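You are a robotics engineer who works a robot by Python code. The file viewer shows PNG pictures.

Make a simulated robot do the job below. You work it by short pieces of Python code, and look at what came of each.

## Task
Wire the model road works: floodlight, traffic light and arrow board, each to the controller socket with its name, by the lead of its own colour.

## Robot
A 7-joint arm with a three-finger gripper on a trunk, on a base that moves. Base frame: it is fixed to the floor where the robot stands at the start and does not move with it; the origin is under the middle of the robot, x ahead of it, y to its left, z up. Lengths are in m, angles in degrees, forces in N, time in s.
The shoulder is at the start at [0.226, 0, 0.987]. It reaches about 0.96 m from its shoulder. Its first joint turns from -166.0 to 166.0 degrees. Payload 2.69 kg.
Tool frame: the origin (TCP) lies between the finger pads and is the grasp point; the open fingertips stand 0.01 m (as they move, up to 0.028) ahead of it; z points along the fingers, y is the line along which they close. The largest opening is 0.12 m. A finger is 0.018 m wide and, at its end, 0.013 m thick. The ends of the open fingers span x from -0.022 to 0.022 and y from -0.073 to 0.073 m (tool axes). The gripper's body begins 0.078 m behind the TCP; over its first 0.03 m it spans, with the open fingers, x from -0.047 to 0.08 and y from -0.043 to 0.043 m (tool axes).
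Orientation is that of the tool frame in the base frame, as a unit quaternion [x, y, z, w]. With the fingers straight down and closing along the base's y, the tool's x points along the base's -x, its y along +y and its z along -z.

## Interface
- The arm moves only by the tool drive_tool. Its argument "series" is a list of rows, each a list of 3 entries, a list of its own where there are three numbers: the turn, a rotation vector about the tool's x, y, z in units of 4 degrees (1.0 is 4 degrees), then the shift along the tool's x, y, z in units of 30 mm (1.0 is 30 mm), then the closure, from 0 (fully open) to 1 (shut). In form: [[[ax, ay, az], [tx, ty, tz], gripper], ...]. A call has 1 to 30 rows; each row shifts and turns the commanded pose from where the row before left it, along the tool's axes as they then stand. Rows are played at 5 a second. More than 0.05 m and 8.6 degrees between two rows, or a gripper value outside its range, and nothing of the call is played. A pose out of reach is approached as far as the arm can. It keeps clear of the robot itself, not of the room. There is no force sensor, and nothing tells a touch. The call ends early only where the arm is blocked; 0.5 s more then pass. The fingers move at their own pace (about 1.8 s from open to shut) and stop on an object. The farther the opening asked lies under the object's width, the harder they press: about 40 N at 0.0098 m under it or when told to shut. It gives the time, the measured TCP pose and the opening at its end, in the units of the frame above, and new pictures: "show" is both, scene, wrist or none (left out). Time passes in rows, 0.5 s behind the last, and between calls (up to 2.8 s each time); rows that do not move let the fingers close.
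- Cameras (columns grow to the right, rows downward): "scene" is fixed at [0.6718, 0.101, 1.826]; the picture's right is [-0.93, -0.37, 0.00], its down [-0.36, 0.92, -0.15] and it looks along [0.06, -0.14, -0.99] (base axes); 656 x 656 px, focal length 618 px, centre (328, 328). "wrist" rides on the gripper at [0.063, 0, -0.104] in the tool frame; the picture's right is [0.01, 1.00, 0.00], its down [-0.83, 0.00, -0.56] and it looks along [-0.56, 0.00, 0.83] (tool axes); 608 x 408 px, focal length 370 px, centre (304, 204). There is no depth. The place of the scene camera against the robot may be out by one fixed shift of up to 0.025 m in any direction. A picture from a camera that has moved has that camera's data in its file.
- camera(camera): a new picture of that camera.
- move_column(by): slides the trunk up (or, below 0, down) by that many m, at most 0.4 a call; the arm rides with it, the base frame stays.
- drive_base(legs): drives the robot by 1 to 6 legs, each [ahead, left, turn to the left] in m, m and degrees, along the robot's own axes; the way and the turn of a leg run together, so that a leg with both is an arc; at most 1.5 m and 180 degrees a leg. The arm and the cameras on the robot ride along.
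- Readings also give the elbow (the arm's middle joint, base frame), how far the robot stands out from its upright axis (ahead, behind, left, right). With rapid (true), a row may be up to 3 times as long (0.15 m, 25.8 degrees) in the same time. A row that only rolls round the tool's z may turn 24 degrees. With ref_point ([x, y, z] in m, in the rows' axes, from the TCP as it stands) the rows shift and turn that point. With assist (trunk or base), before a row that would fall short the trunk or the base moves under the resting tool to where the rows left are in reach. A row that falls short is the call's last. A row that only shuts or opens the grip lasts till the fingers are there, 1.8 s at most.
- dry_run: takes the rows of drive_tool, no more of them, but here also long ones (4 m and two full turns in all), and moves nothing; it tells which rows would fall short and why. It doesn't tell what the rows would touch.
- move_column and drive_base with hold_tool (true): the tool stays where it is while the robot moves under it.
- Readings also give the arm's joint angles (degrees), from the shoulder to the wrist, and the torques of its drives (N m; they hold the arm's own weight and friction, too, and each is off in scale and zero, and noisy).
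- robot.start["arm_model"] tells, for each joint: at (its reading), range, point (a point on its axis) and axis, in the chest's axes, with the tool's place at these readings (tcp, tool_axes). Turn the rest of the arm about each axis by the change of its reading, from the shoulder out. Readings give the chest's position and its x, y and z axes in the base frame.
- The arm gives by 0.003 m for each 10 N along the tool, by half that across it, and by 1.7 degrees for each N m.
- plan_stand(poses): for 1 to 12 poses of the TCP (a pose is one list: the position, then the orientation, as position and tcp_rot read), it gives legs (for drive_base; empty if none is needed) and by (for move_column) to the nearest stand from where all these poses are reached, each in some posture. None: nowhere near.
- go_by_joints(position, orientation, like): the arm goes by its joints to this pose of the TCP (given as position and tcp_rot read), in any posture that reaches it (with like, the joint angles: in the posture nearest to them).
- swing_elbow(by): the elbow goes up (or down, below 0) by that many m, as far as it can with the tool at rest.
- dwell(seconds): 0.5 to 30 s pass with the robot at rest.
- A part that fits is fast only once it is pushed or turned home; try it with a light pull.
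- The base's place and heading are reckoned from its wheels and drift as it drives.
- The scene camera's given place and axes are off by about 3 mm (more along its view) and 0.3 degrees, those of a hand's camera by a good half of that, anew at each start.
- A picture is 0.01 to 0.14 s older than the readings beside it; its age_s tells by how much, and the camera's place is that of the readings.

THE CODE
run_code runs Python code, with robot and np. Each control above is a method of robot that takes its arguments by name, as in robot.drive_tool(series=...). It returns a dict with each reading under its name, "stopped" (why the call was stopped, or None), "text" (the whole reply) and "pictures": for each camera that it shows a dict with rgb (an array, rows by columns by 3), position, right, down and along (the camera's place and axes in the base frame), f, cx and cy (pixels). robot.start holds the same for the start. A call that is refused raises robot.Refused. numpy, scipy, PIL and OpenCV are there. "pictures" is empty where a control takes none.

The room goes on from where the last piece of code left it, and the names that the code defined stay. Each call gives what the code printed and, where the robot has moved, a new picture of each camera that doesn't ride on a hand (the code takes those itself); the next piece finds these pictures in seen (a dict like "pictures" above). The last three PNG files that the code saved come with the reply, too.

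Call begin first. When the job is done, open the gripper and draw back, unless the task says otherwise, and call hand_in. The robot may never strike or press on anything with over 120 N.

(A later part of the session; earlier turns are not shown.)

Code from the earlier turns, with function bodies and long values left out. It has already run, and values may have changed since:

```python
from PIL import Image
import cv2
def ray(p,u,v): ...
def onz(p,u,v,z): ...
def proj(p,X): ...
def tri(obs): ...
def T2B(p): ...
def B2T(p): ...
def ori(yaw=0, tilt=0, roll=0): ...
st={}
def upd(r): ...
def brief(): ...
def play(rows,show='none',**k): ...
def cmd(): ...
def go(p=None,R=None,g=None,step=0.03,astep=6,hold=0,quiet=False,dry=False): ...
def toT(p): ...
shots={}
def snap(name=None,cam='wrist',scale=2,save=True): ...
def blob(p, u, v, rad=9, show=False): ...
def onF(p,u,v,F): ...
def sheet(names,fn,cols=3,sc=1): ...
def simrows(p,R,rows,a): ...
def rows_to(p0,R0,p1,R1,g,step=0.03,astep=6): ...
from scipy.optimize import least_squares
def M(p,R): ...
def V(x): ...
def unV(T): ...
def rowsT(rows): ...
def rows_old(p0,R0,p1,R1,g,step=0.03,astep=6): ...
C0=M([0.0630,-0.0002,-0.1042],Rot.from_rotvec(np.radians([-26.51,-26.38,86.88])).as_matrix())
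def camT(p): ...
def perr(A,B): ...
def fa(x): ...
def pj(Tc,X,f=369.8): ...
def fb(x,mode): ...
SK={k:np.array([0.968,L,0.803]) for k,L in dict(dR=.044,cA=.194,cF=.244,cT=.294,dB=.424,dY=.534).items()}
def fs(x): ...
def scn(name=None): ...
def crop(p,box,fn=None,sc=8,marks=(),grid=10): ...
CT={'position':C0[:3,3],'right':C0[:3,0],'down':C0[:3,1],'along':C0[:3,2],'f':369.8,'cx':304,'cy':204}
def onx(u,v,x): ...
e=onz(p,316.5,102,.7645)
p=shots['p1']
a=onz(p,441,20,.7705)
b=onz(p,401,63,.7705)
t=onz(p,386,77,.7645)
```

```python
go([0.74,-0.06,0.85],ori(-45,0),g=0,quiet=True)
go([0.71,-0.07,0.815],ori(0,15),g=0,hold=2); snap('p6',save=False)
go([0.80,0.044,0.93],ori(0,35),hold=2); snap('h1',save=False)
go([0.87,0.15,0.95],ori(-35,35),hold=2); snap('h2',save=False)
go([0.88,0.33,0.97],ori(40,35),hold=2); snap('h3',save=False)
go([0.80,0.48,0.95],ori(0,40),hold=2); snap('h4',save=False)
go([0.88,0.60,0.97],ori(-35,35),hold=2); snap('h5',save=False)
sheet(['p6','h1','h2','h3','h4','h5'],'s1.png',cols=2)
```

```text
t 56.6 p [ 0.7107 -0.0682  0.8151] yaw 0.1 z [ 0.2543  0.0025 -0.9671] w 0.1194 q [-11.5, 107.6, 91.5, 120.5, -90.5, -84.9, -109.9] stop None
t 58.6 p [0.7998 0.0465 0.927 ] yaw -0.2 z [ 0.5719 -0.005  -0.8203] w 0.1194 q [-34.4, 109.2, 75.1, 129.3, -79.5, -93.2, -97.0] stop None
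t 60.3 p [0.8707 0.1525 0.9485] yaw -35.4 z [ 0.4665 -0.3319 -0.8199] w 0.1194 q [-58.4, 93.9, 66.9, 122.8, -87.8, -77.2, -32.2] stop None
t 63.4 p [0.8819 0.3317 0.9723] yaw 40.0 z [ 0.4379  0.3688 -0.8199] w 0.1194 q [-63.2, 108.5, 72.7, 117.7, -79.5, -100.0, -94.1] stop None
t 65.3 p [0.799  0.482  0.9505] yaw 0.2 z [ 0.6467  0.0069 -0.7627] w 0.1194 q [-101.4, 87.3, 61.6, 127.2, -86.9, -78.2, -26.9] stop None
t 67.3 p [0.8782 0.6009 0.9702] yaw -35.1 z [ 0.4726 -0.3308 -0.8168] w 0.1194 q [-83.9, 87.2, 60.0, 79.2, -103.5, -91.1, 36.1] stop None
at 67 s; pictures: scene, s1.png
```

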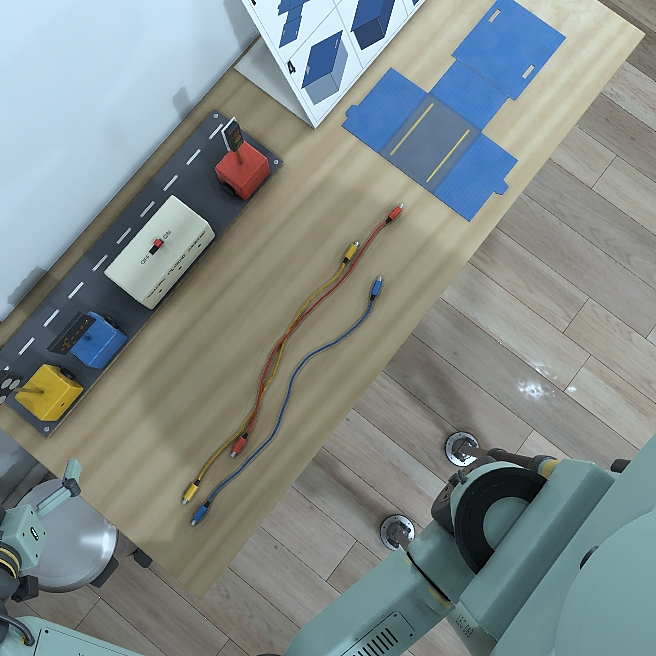

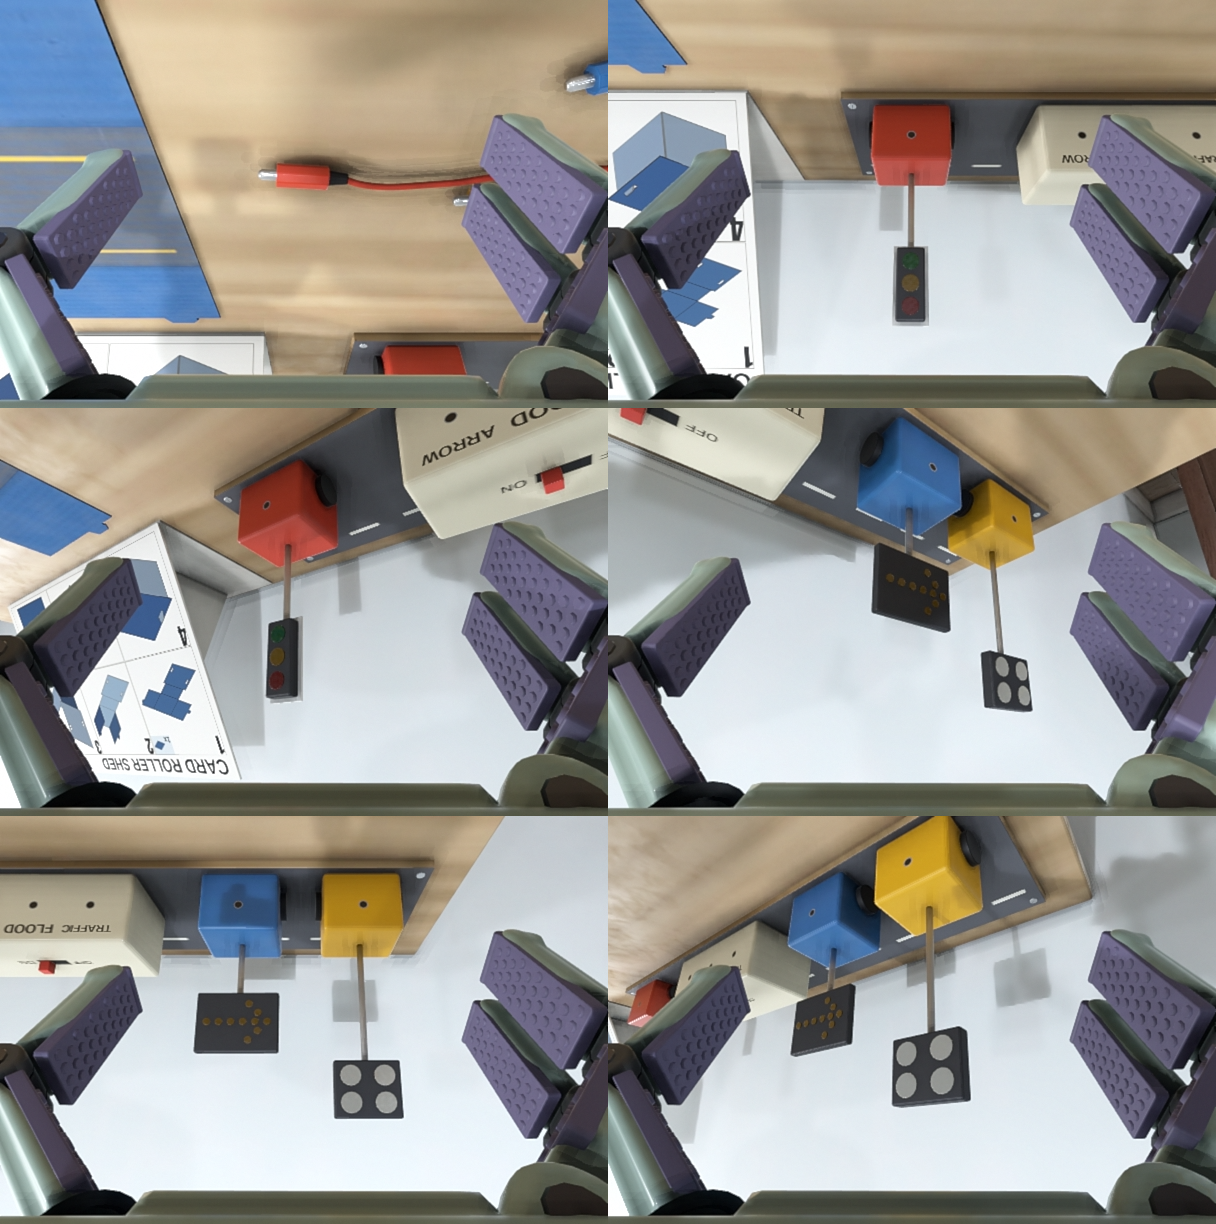

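```python
S=shots
print('traffic red lamp',tri([(S['h1'],910-608,305),(S['h2'],276,680-408)]))
print('traffic green',tri([(S['h1'],911-608,261),(S['h2'],278,634-408)]))
print('arrow tail lamp',tri([(S['h3'],890-608,578-408),(S['h4'],207,1021-816),(S['h5'],799-608,1026-816)]))
print('arrow tip lamp',tri([(S['h3'],943-608,597-408),(S['h4'],267,1022-816),(S['h5'],838-608,1015-816)]))
print('flood lamp',tri([(S['h3'],1002-608,665-408),(S['h4'],351,1075-816),(S['h5'],906-608,1053-816)]))
print('flood lamp',tri([(S['h3'],1023-608,696-408),(S['h4'],386,1102-816),(S['h5'],942-608,1080-816)]))
print('sign corner',tri([(S['h1'],747-608,92),(S['h2'],160,521-408)]))
print('sign up',tri([(S['h1'],737-608,376-20),(S['h2'],221,750-408)]))
print('ctrl top corner',tri([(S['v2'],304/2,573/2),(S['k4'],718*1.002-608,722*1.002-408),(S['k6'],191*1.002,1157*1.002-816)]))
crop(S['p6'],(245,150,365,205),'a1.png');
```

```text
traffic red lamp (array([0.9907, 0.0435, 0.9454]), [array([-0.1,  0.5]), array([ 0.1, -0.5])])
traffic green (array([0.9907, 0.044 , 0.91  ]), [array([-0.1,  0.2]), array([ 0. , -0.2])])
arrow tail lamp (array([0.9881, 0.3999, 0.9037]), [array([ 0.1, -0. ]), array([-0.3,  0.6]), array([ 0.2, -0.5])])
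arrow tip lamp (array([0.9866, 0.4512, 0.9048]), [array([0.1, 0.5]), array([-0.5,  0.4]), array([ 0.2, -0.8])])
flood lamp (array([0.9871, 0.5211, 0.9491]), [array([0.2, 0.9]), array([-0.5, -0.4]), array([ 0.2, -0.5])])
flood lamp (array([0.9878, 0.5488, 0.9715]), [array([ 0.1, -0.5]), array([-0.2,  0.5]), array([0.3, 0.1])])
sign corner (array([ 0.9666, -0.1069,  0.7594]), [array([-0., -0.]), array([-0., -0.])])
sign up (array([ 1.115 , -0.1418,  0.9886]), [array([-0.7,  2.9]), array([ 0.4, -2.5])])
ctrl top corner (array([0.971 , 0.1644, 0.8485]), [array([-1.7, 22.6]), array([ 28.4, -53.2]), array([-1.1, 19. ])])
at 67 s; pictures: a1.png
```

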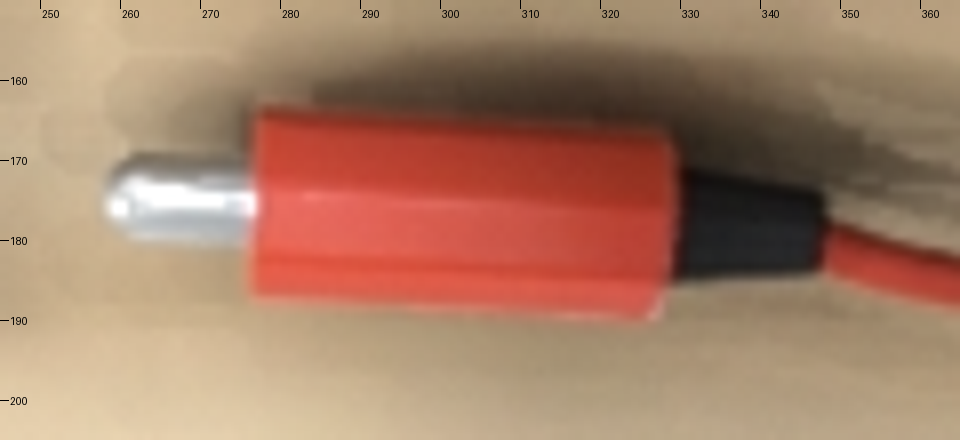

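```python
def plane(p,a,b):
    o,d1=ray(p,*a);_,d2=ray(p,*b);n=np.cross(d1,d2);return o,n/np.linalg.norm(n)
o2,n2=plane(S['p2'],(309.3,172),(313.7,128))
for uv in ((258,174.4),(276.5,175.2),(329,178.2),(348,179.3)):
    o,d=ray(S['p6'],*uv); print(o+d*((o2-o)@n2)/(d@n2))
go([0.78,0.35,1.05],ori(0,0),g=0.9)
go([0.76,0.10,1.17],ori(0,0,-90),dry=True)
```

```text
[ 0.7517 -0.0928  0.7648]
[ 0.7524 -0.0836  0.7645]
[ 0.7545 -0.0569  0.7645]
[ 0.7552 -0.0472  0.7644]
t 69.8 p [0.7805 0.3515 1.0488] yaw -0.3 z [ 0.0014  0.0043 -1.    ] w 0.0117 q [-74.6, 116.3, 63.8, 102.6, -122.5, -106.8, -39.5] stop None
every row is in reach
at 70 s; pictures: scene
```

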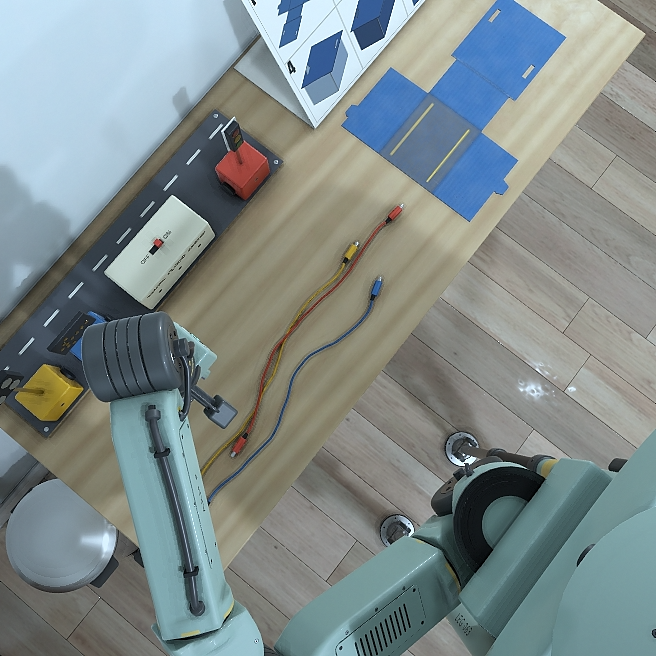

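```python
go([0.70,0.15,1.17],ori(0,0,-90),hold=2)
p=scn('g1')
def tl(x): return st['p']+st['R']@np.array(x)
marks=[]
for z in (0.028,0,-0.04,-0.078,-0.108,-0.14,-0.17,-0.2,-0.235):
    for x in (-0.06,-0.047,-0.022,0,0.022,0.047,0.08): marks.append((*proj(p,tl([x,0,z])),(255,0,0) if x in(-0.047,0) else (0,0,255)))
m=np.array([a[:2] for a in marks]); box=(int(m[:,0].min()-20),int(m[:,1].min()-20),int(m[:,0].max()+20),int(m[:,1].max()+20))
crop(p,box,'a1.png',sc=4,marks=marks,grid=0);
```

```text
t 73.3 p [0.7005 0.1522 1.1713] yaw 17.2 z [ 0.002 -1.     0.   ] w 0.0117 q [-67.0, 71.2, 42.3, 125.6, -143.7, -56.8, -64.9] stop None
at 73 s; pictures: scene, a1.png
```

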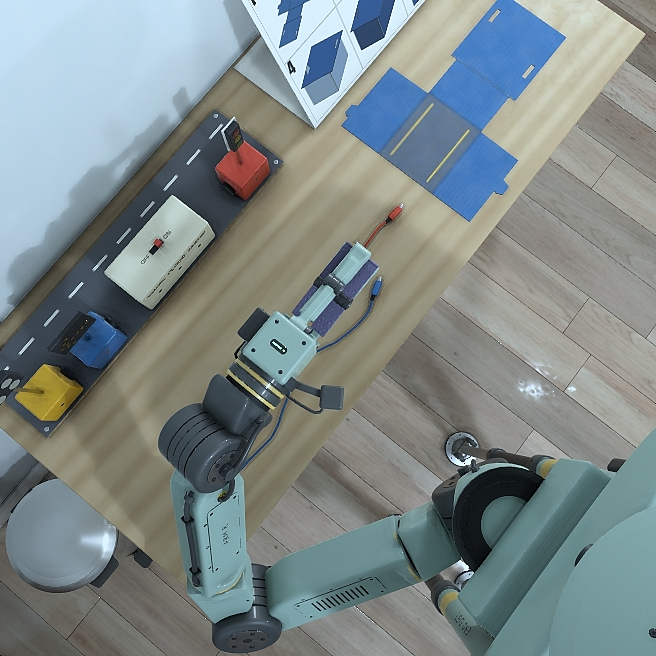

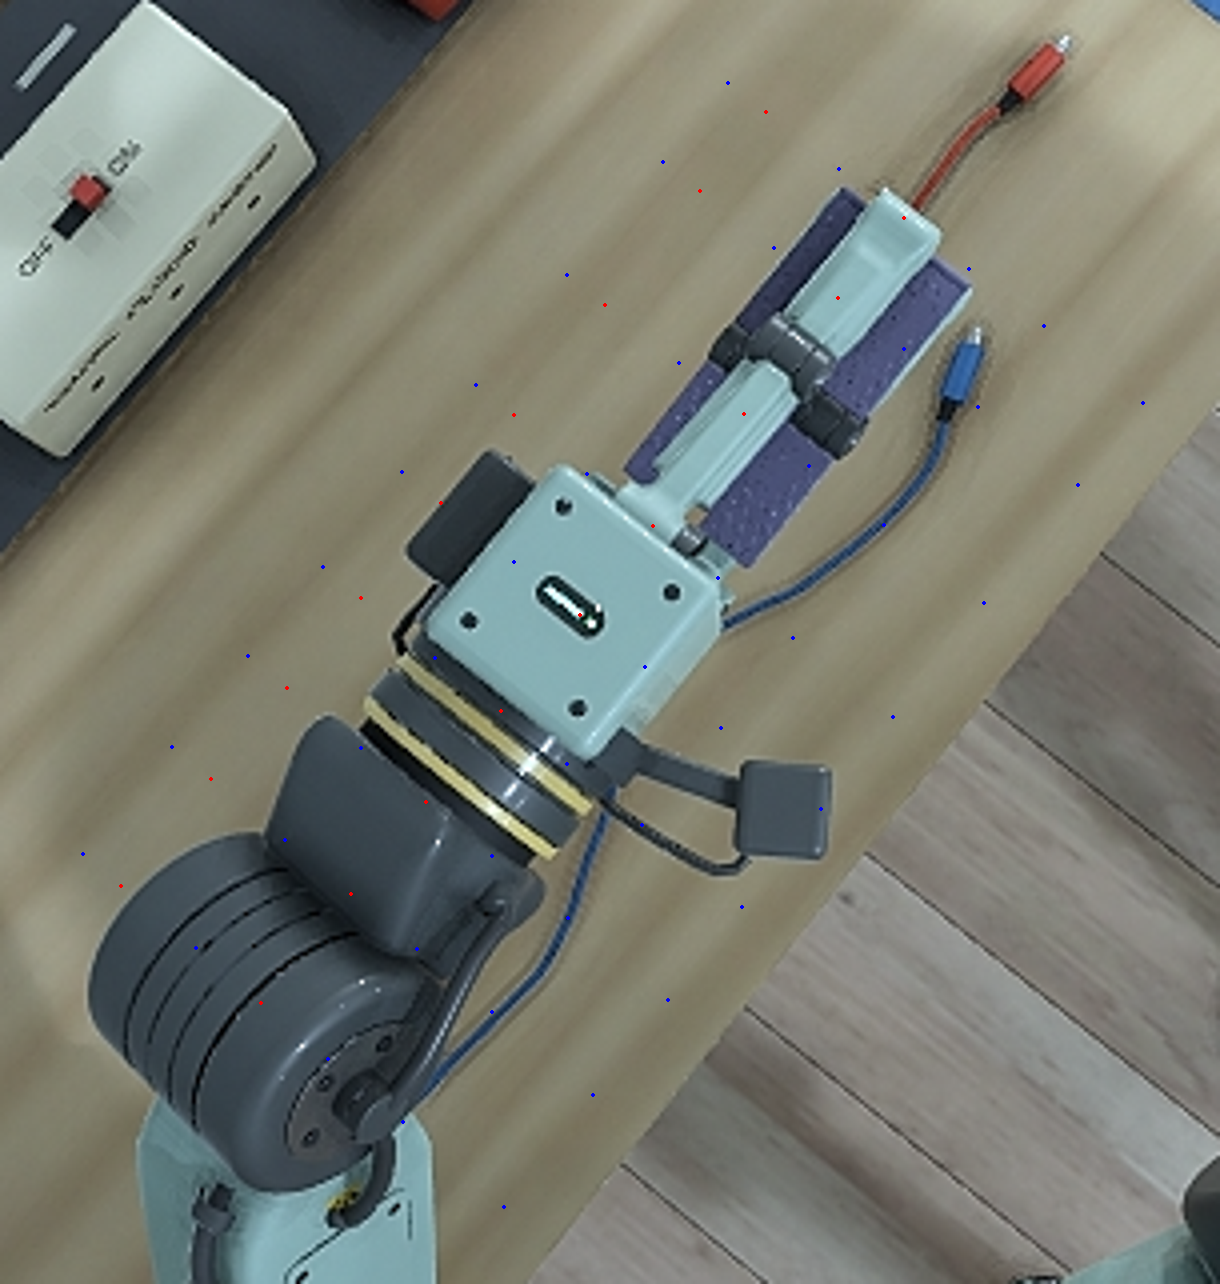

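```python
from scipy.spatial import ConvexHull
ZA=0.7645; TILT=5; BL=0.0262; PL=0.0095
def cscore(rgb,col):
    a=rgb.astype(float)+5; R,G,B=a[...,0],a[...,1],a[...,2]
    if col=='r': return (R-G)/(R+G)-0.22
    if col=='y': return (G-B)/(G+B)-0.36
    if col=='b': return (B-R)/(B+R)-0.16
def axes(d):
    d=d/np.linalg.norm(d); e1=np.cross([0,0,1.],d); e1/=np.linalg.norm(e1); return d,e1,np.cross(d,e1)
def ring(c,d,r,n=24):
    d,e1,e2=axes(d); a=np.linspace(0,2*np.pi,n,endpoint=False); return c+r*(np.outer(np.cos(a),e1)+np.outer(np.sin(a),e2))
def projs(p,X):
    d=np.array(X)-p['position']; z=d@p['along']; return np.c_[p['cx']+p['f']*(d@p['right'])/z,p['cy']+p['f']*(d@p['down'])/z]
def hd(yaw): return np.array([np.cos(np.radians(yaw)),np.sin(np.radians(yaw)),0])
def bodyhull(p,front,d,r=0.0060):
    return ConvexHull(projs(p,np.r_[ring(front,d,r),ring(front-d*BL,d,r)]))
def findplug(p,col,guess,yaw,fn='f.png',z=ZA):
    # guess: body centre ; returns body front centre and yaw
    sc=cv2.resize(cscore(p['rgb'],col).astype(np.float32),None,fx=4,fy=4,interpolation=cv2.INTER_CUBIC)
    m=(sc>0).astype(np.uint8); c=proj(p,[guess[0],guess[1],z]); dep=(np.array([guess[0],guess[1],z])-p['position'])@p['along']
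    k=int(0.0065/dep*p['f']*4)|1
    mo=cv2.morphologyEx(m,cv2.MORPH_OPEN,cv2.getStructuringElement(cv2.MORPH_ELLIPSE,(k,k)))
    n,lab,stt,cen=cv2.connectedComponentsWithStats(mo)
    i=1+np.argmin(np.linalg.norm(cen[1:]/4-c,axis=1))
    mm=m&cv2.dilate((lab==i).astype(np.uint8),np.ones((9,9),np.uint8))
    ct=(max(cv2.findContours(mm,cv2.RETR_EXTERNAL,cv2.CHAIN_APPROX_NONE)[0],key=len)[:,0]+.5)/4
    c3=onz(p,*(cen[i]/4),z); f0=c3+hd(yaw)*BL/2
    def f(x):
        h=bodyhull(p,np.array([x[0],x[1],z]),hd(x[2]),x[3]); return (ct@h.equations[:,:2].T+h.equations[:,2]).max(1)
    o=least_squares(f,[f0[0],f0[1],yaw,.006],x_scale=[1e-3,1e-3,1,1e-3],loss='cauchy',f_scale=0.5)
    fr=np.array([o.x[0],o.x[1],z]); h=bodyhull(p,fr,hd(o.x[2]),o.x[3])
    if fn:
        cc=cen[i]/4; crop(p,(int(cc[0]-50),int(cc[1]-55),int(cc[0]+50),int(cc[1]+55)),fn,sc=6,marks=[tuple(q) for q in h.points[h.vertices]]+[(*proj(p,fr+hd(o.x[2])*PL),(0,0,255))])
    print('plug front',fr,'yaw %.1f r %.4f med res %.2f'%(o.x[2],o.x[3],np.median(abs(o.fun))))
    return fr,o.x[2]
for n in ('p1','p2','p6'): findplug(S[n],'r',[.753,-.07],-92,fn=None)
go([0.76,0.15,1.0],ori(-30,0),quiet=True)
FW=0.0258
def gpose(fr,yaw,z): 
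    q=fr-hd(yaw)*FW; q[2]=z; return q,ori(yaw,TILT)
go(*gpose(np.array([0.7523,-0.084,ZA]),-94.3,0.81),g=0.72,hold=3)
p=snap('a'); fr,yw=findplug(p,'r',[.753,-.07],-94)
```

```text
plug front [ 0.7522 -0.0864  0.7645] yaw -93.6 r 0.0062 med res 0.24
plug front [ 0.7524 -0.0873  0.7645] yaw -93.7 r 0.0062 med res 0.25
plug front [ 0.7524 -0.0831  0.7645] yaw -93.6 r 0.0061 med res 0.18
t 79.8 p [ 0.7541 -0.055   0.8098] yaw -94.3 z [-0.0086 -0.0877 -0.9961] w 0.0332 q [-18.2, 93.5, 84.1, 109.6, -95.6, -89.6, 2.0] stop None
plug front [ 0.7532 -0.0842  0.7645] yaw -94.0 r 0.0061 med res 0.20
at 80 s; pictures: scene, a.png, f.png
```

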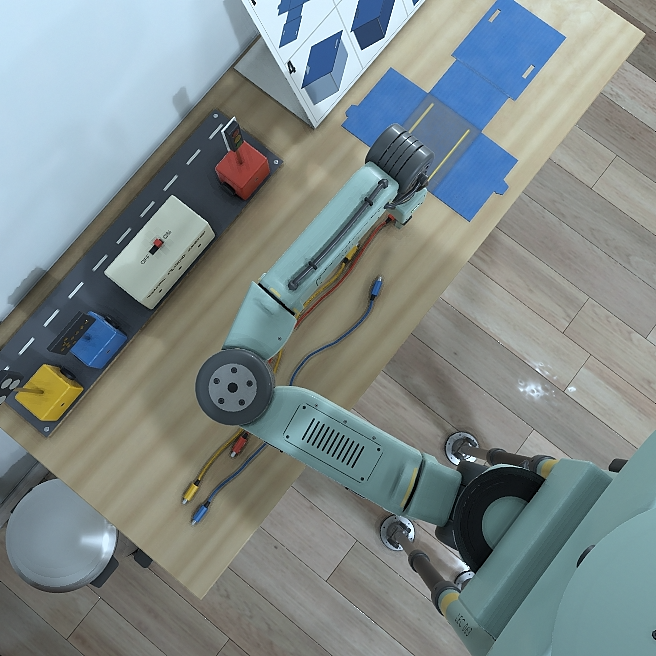

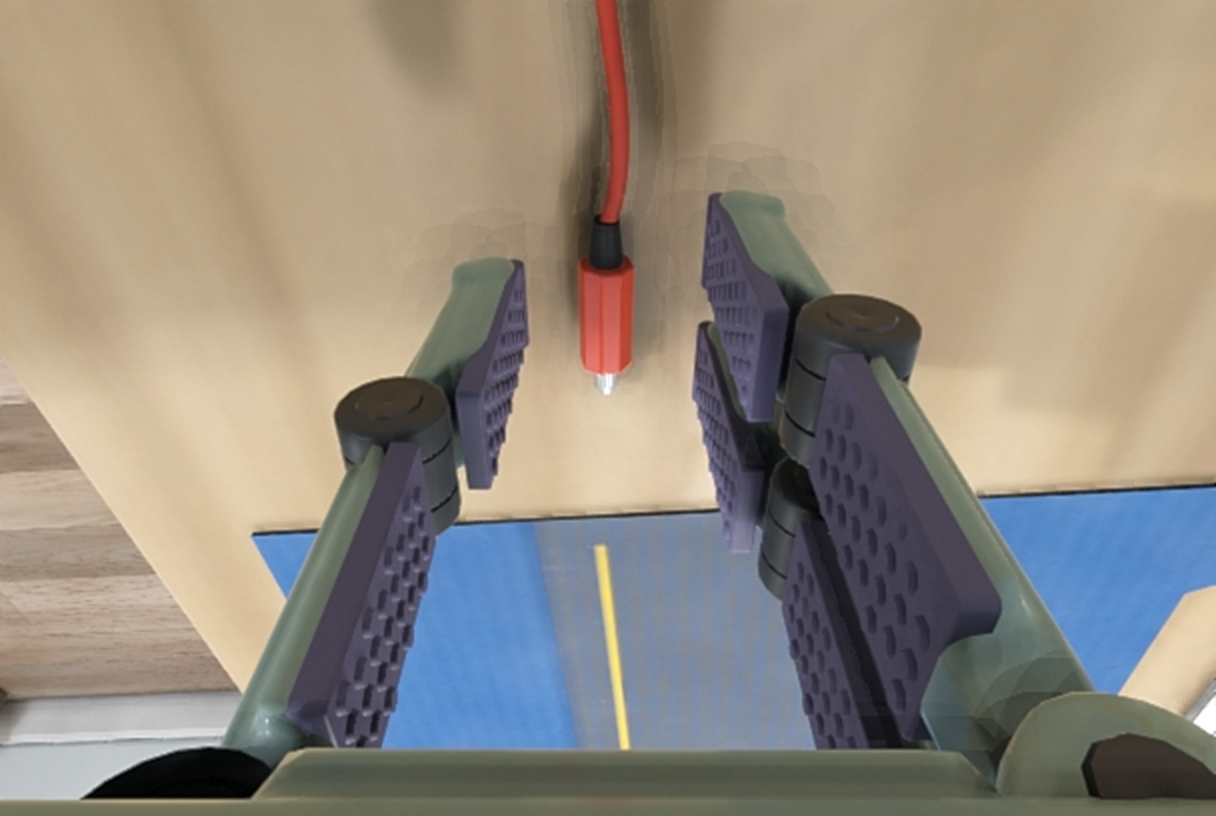

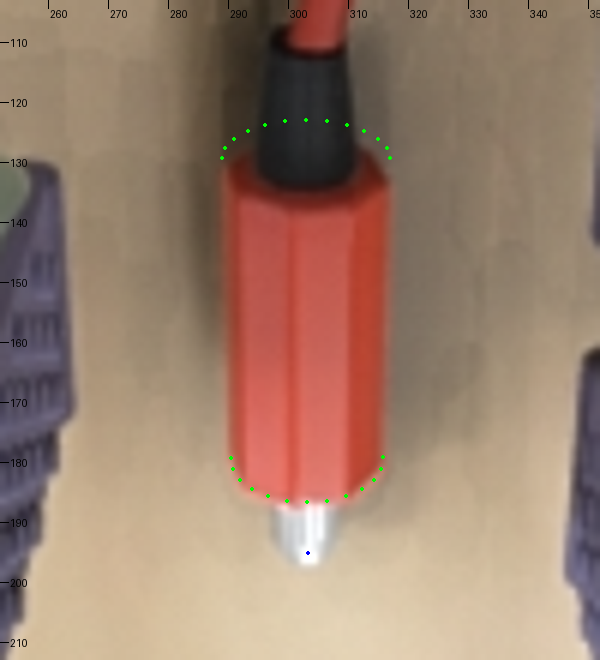

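```python
def findplug(p,col,guess,yaw,fn='f.png',z=ZA):
    sc=cv2.resize(cscore(p['rgb'],col).astype(np.float32),None,fx=4,fy=4,interpolation=cv2.INTER_CUBIC)
    m=(sc>0).astype(np.uint8); c=proj(p,[guess[0],guess[1],z]); dep=(np.array([guess[0],guess[1],z])-p['position'])@p['along']
    k=int(0.0075/dep*p['f']*4)|1
    mo=cv2.morphologyEx(m,cv2.MORPH_OPEN,cv2.getStructuringElement(cv2.MORPH_ELLIPSE,(k,k)))
    n,lab,stt,cen=cv2.connectedComponentsWithStats(mo)
    i=1+np.argmin(np.linalg.norm(cen[1:]/4-c,axis=1))
    mm=m&cv2.dilate((lab==i).astype(np.uint8),np.ones((13,13),np.uint8))
    ct0=(max(cv2.findContours(mm,cv2.RETR_EXTERNAL,cv2.CHAIN_APPROX_NONE)[0],key=len)[:,0]+.5)/4
    c3=onz(p,*(cen[i]/4),z); x=[*(c3+hd(yaw)*BL/2)[:2],yaw,.006]
    ax=proj(p,c3+hd(yaw)*.01)-proj(p,c3); ax/=np.linalg.norm(ax)
    s_=ct0@ax; ct=ct0[s_>s_.min()+0.22*(s_.max()-s_.min())]
    def f(x):
        h=bodyhull(p,np.array([x[0],x[1],z]),hd(x[2]),x[3]); return (ct@h.equations[:,:2].T+h.equations[:,2]).max(1)
    for fs_ in (5,0.7):
        o=least_squares(f,x,x_scale=[1e-3,1e-3,1,1e-3],loss='soft_l1',f_scale=fs_); x=o.x
    fr=np.array([x[0],x[1],z]); h=bodyhull(p,fr,hd(x[2]),x[3])
    if fn:
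        cc=cen[i]/4; crop(p,(int(cc[0]-50),int(cc[1]-55),int(cc[0]+50),int(cc[1]+55)),fn,sc=6,marks=[tuple(q) for q in h.points[h.vertices]]+[(*proj(p,fr+hd(x[2])*PL),(0,0,255))])
    print('plug front',fr,'yaw %.1f r %.4f med res %.2f'%(x[2],x[3],np.median(abs(o.fun))))
    return fr,x[2]
def est(p):
    # mean of the two pose readings; rewrites the picture's camera from it
    A=M(p['tp'],p['tR']);B=camT(p)@np.linalg.inv(C0)
    T=A@V(unV(np.linalg.inv(A)@B)*0.6); Tc=T@C0
    p.update(position=Tc[:3,3],right=Tc[:3,0],down=Tc[:3,1],along=Tc[:3,2],T=T); return T
def look(name='a',save=True):
    p=snap(name,save=save); est(p); return p
for n in ('p1','p2','p6'): findplug(S[n],'r',[.753,-.07],-92,fn=None)
p=S['a'];T=est(p); fr,yw=findplug(p,'r',[.753,-.07],-94,fn=None)
def corr(T,pos,R,**k):
    # move so that the measured pose T becomes (pos,R), by a relative command
    cp,cR=cmd(); return go(cp+(np.array(pos)-T[:3,3]),R if k.pop('absR',True) else R@T[:3,:3].T@cR,**k)
print('offset meas-cmd',perr(T,M(*cmd())))
corr(T,*gpose(fr,yw,0.7935),step=0.006,hold=2)
p=look(); fr,yw=findplug(p,'r',[.753,-.07],-94); T=p['T']
print(T[:3,3],gpose(fr,yw,0.789)[0], st['r']['joint torques'])
```

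```text
plug front [ 0.7524 -0.0843  0.7645] yaw -93.5 r 0.0062 med res 0.19
plug front [ 0.7526 -0.0844  0.7645] yaw -93.7 r 0.0061 med res 0.20
plug front [ 0.7525 -0.0833  0.7645] yaw -93.3 r 0.0061 med res 0.14
plug front [ 0.7526 -0.0839  0.7645] yaw -94.0 r 0.0060 med res 0.14
offset meas-cmd [ 0.7796  3.2347  0.5223  0.0748  0.1104 -0.0701]
t 81.0 p [ 0.7543 -0.059   0.7934] yaw -94.3 z [-0.0086 -0.0877 -0.9961] w 0.0332 q [-17.5, 92.0, 85.7, 109.4, -93.6, -88.5, 1.7] stop None
plug front [ 0.752  -0.0834  0.7645] yaw -94.0 r 0.0060 med res 0.22
[ 0.7547 -0.0589  0.7931] [ 0.7538 -0.0577  0.789 ] [-0.38, 15.91, -10.92, 0.23, 0.01, 0.05, -0.09]
at 81 s; pictures: scene, a.png, f.png
```

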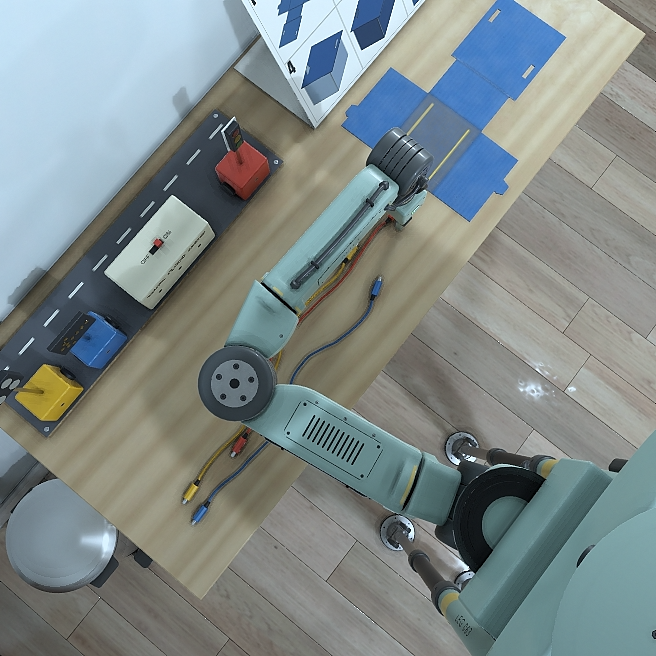

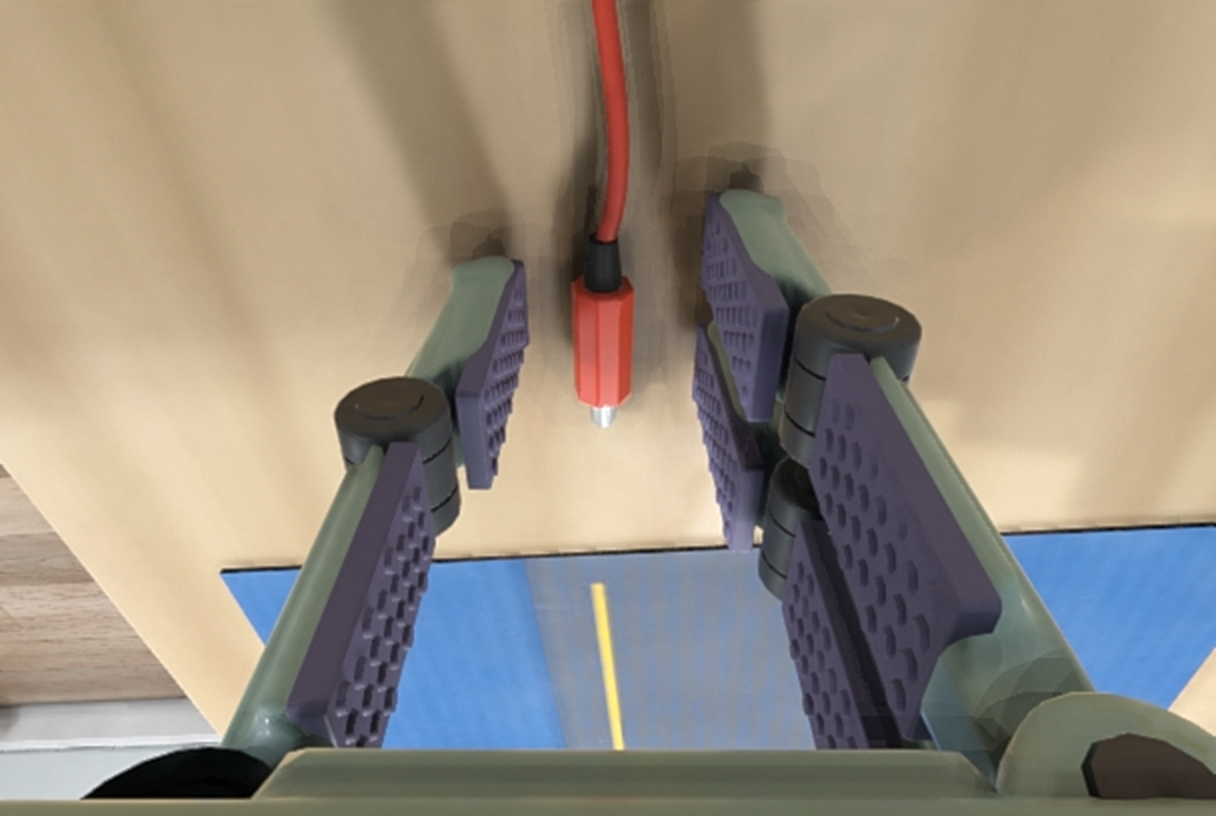

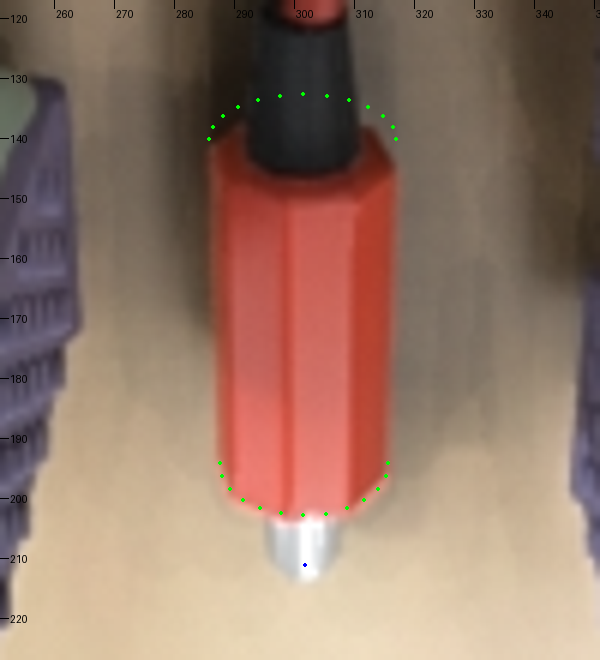

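```python
def gpose(fr,yaw,z): 
    R=ori(yaw,TILT); q=fr-hd(yaw)*FW-0.0009*R[:,1]; q[2]=z; return q,R
corr(T,*gpose(fr,yw,0.7888),step=0.003,hold=2)
p=look('a0',save=False); fr,yw=findplug(p,'r',[.753,-.07],-94,fn=None); T=p['T']
print(T[:3,3],gpose(fr,yw,0.789)[0], st['r']['joint torques'])
print('plug front in tool',np.linalg.inv(T)@np.r_[fr,1])
go(g=0.86,hold=1,quiet=True)
go(g=1.0,hold=3)
print(st['r']['joint torques'])
p=look('a')
Image.fromarray(np.hstack([np.array(crop(S[n],(255,90,355,230),sc=6)) for n in ('a0','a')])).save('f.png')
```

```text
t 81.9 p [ 0.7525 -0.0596  0.7903] yaw -94.3 z [-0.0061 -0.0846 -0.9964] w 0.0338 q [-17.6, 91.8, 85.9, 109.7, -93.1, -88.3, 1.4] stop None
plug front [ 0.7523 -0.0837  0.7645] yaw -93.8 r 0.0060 med res 0.25
[ 0.7536 -0.0594  0.7905] [ 0.7531 -0.0579  0.789 ] [-0.23, 15.28, -9.5, 0.38, -0.26, -0.15, -0.04]
plug front in tool [-0.022   0.0005  0.028   1.    ]
t 84.5 p [ 0.7538 -0.0592  0.7889] yaw -93.8 z [-0.0029 -0.0842 -0.9964] w 0.0122 q [-17.6, 91.8, 86.1, 109.8, -93.0, -88.3, 0.8] stop None
[-0.01, 14.84, -9.9, 0.13, -0.22, 0.07, -0.04]
at 85 s; pictures: scene, a.png, f.png
```

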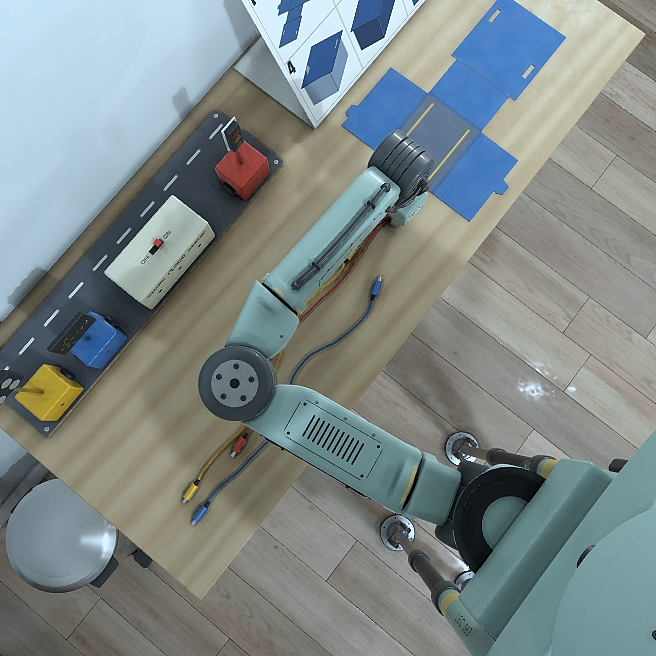

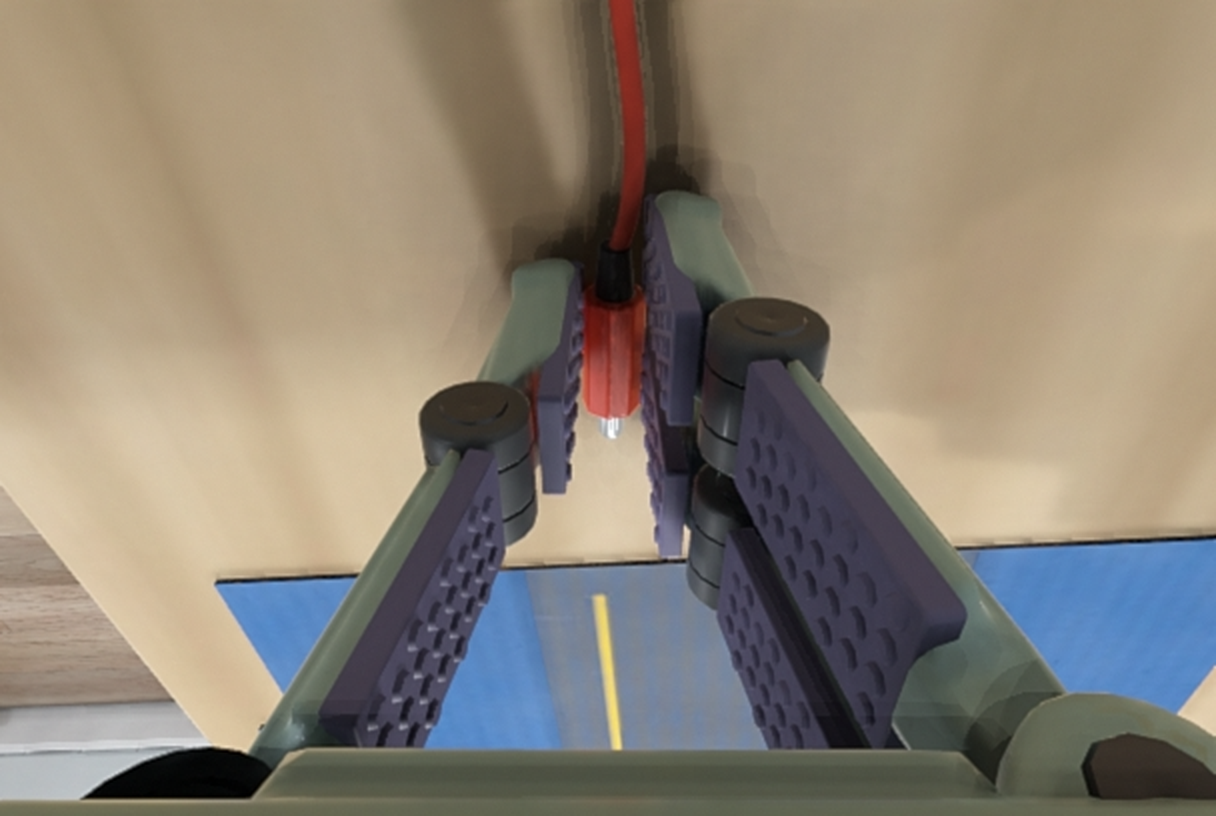

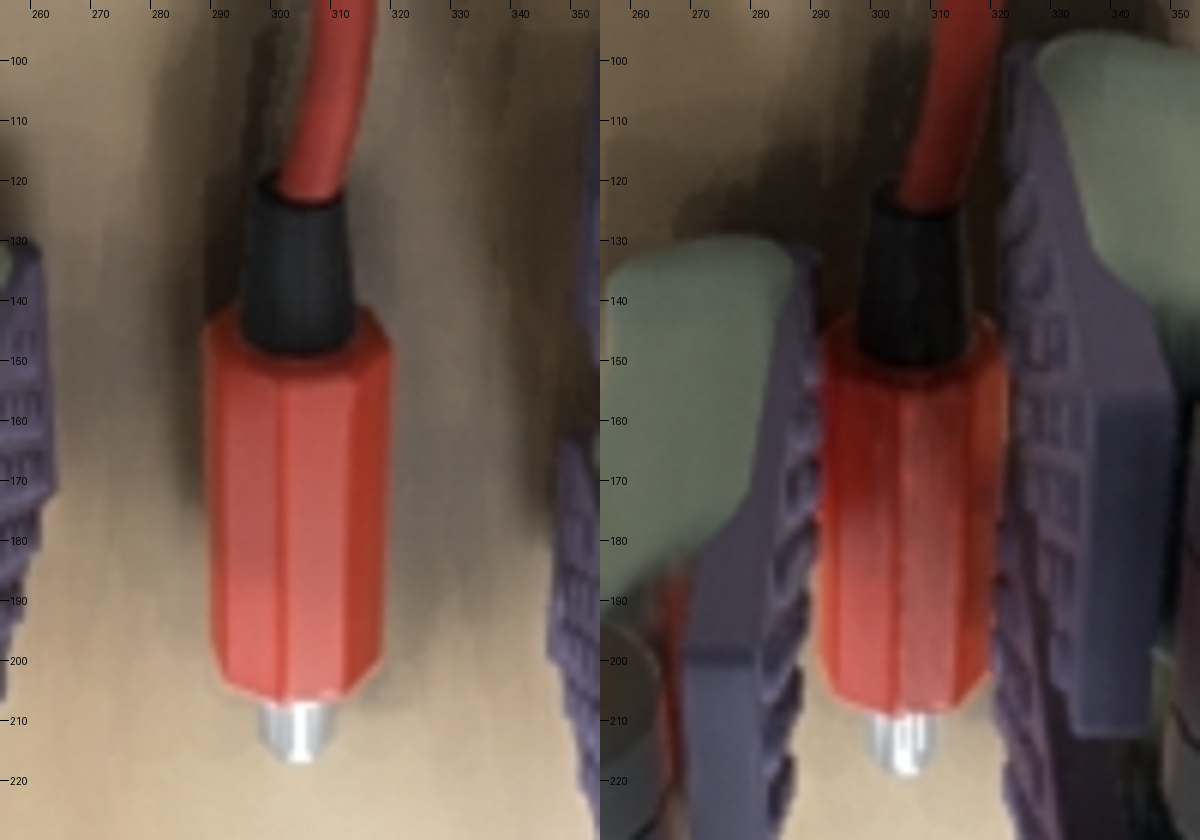

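```python
T=p['T']; fr,yw=findplug(p,'r',[.753,-.07],-94,fn=None)
print(T[:3,3]); PF=(np.linalg.inv(T)@np.r_[fr,1])[:3]; PD=T[:3,:3].T@hd(yw); print(PF,PD)
S['held0']=p
cp,cR=cmd(); go(cp+[0,0.003,0.04],step=0.01,hold=2)
p=look('a')
Image.fromarray(np.hstack([np.array(crop(S[n],(255,90,355,230),sc=6)) for n in ('held0','a')])).save('f.png')
```

```text
plug front [ 0.7534 -0.0842  0.7645] yaw -95.4 r 0.0063 med res 0.47
[ 0.7539 -0.0598  0.7896]
[-0.0222  0.001   0.027 ] [-0.9963 -0.026   0.0823]
t 86.0 p [ 0.7536 -0.056   0.8297] yaw -93.8 z [-0.0029 -0.0842 -0.9964] w 0.0122 q [-17.9, 94.0, 82.3, 109.5, -96.4, -91.1, 1.0] stop None
at 86 s; pictures: scene, a.png, f.png
```

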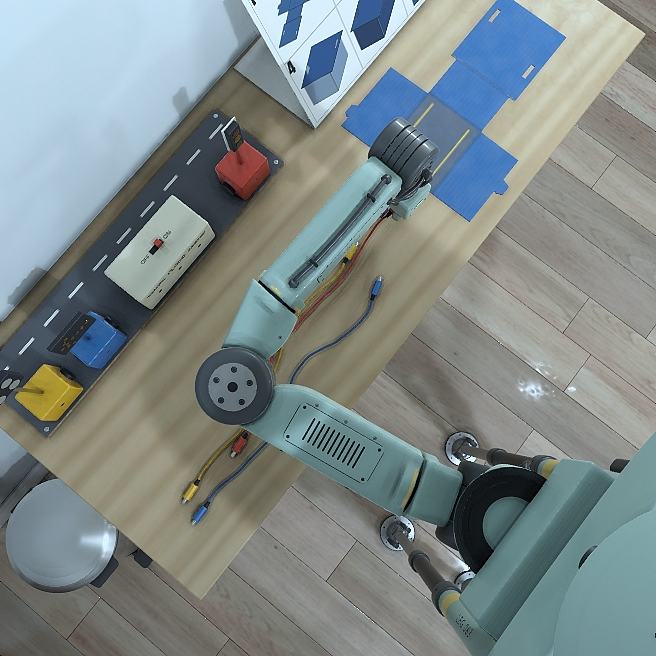

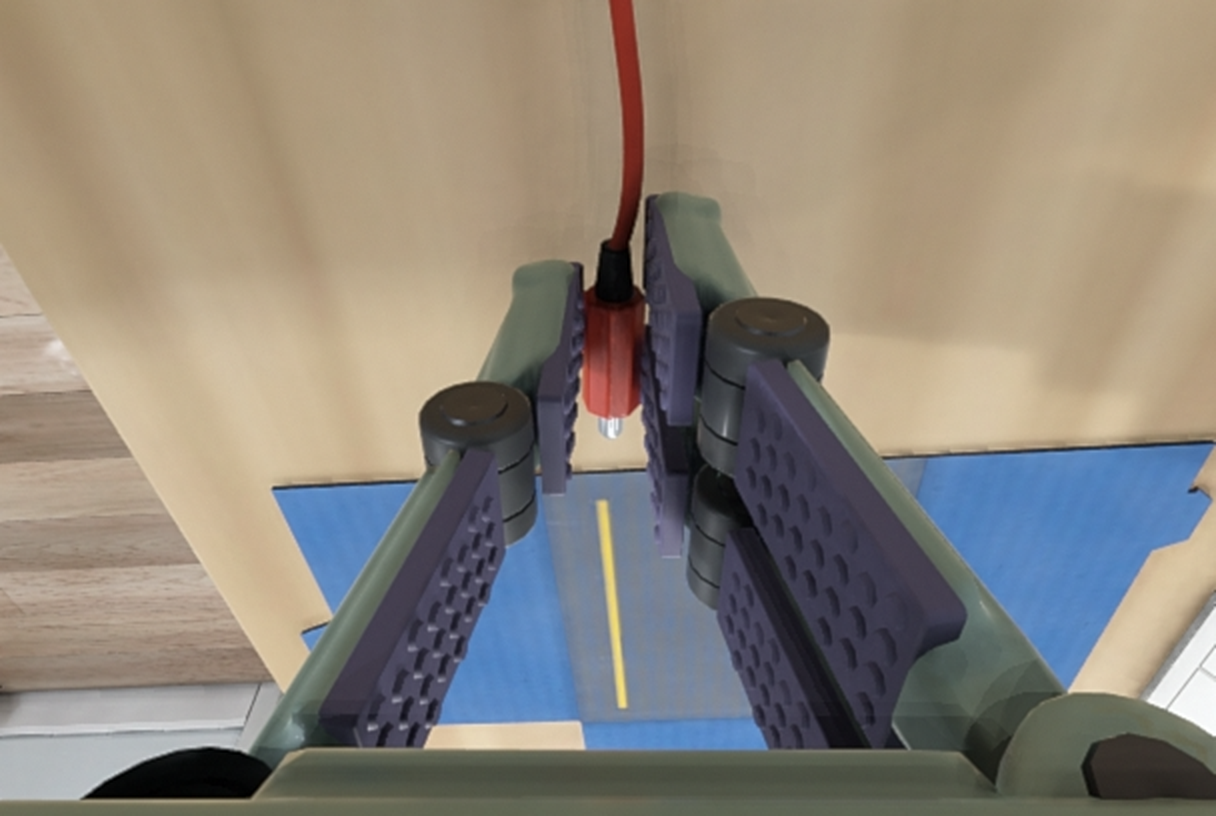

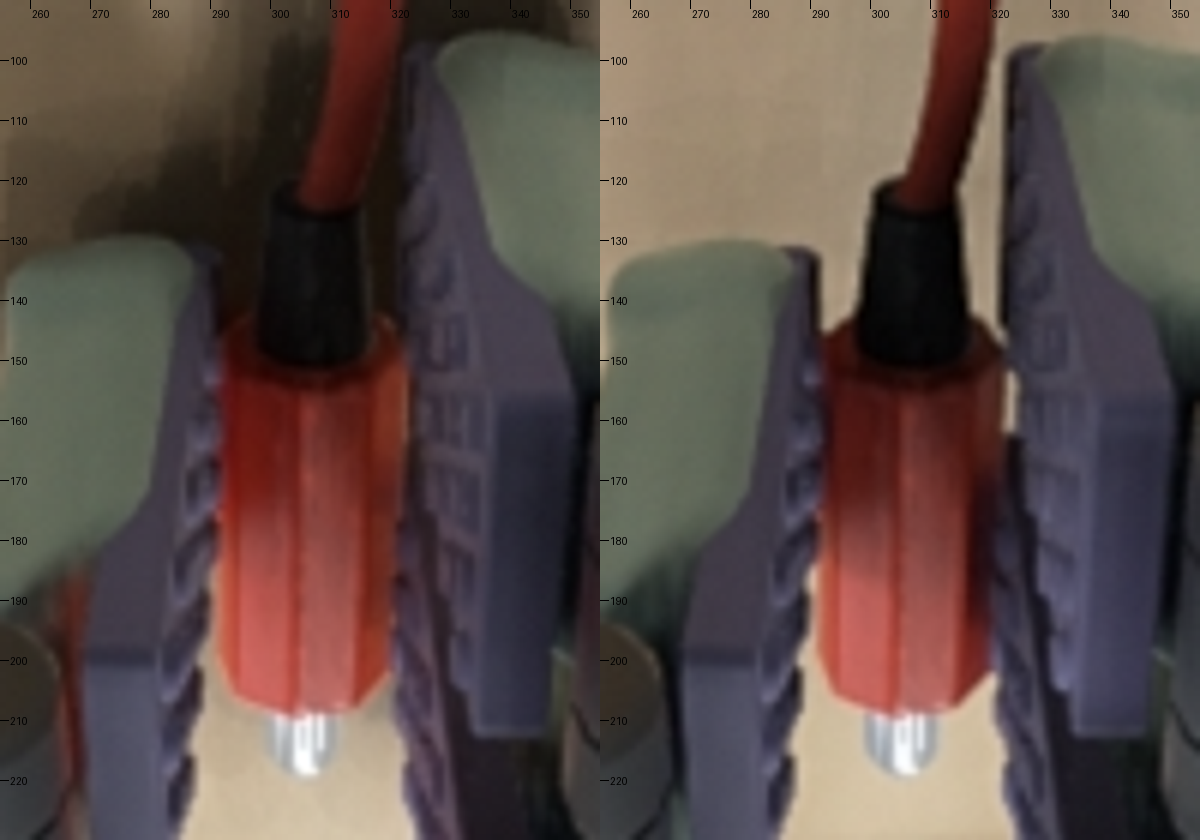

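```python
UP=np.array([-np.sin(np.radians(TILT)),0,-np.cos(np.radians(TILT))])  # world up in the tool frame
def onplane(u,v,P0,n=UP):
    o,d=ray(CT,u,v); return o+d*((P0-o)@n)/(d@n)
a=onplane(307.2,135,PF); b=onplane(305.3,213,PF); PD=(b-a)/np.linalg.norm(b-a); print(a,b,PD)
PF=a+PD*((PF-a)@PD); print(PF)
def ipose(k,gap,dL=0,dz=0):
    # tool pose with the pin's tip 'gap' in front of the socket face
    yaw=-np.degrees(np.arctan2(PD[1],-PD[0])); R=ori(yaw,TILT)
    return SK[k]+[-gap,dL,dz]-R@(PF+PD*PL),R
go([0.77,0.0,0.875],ori(-75,TILT),step=0.015,astep=5,quiet=True)
go([0.87,0.044,0.86],ori(0,TILT),step=0.015,astep=5,quiet=True)
q,R=ipose('dR',0.018); go(q-[0,0.002,0],R,step=0.01,hold=3)
p=look('a'); crop(p,(255,110,355,270),'f.png',sc=6,marks=[proj(p,SK['dR']),(*proj(CT,PF+PD*PL),(0,0,255))]);
```

```text
[0.0079 0.0013 0.0244] [-0.03    0.0008  0.0277] [-0.9961 -0.0116  0.0871]
[-0.0222  0.0009  0.027 ]
t 92.9 p [0.9163 0.0401 0.8271] yaw 0.6 z [ 0.0887  0.0018 -0.9961] w 0.0122 q [-24.0, 99.0, 88.1, 90.1, -94.3, -89.9, -67.4] stop None
at 93 s; pictures: scene, a.png, f.png
```

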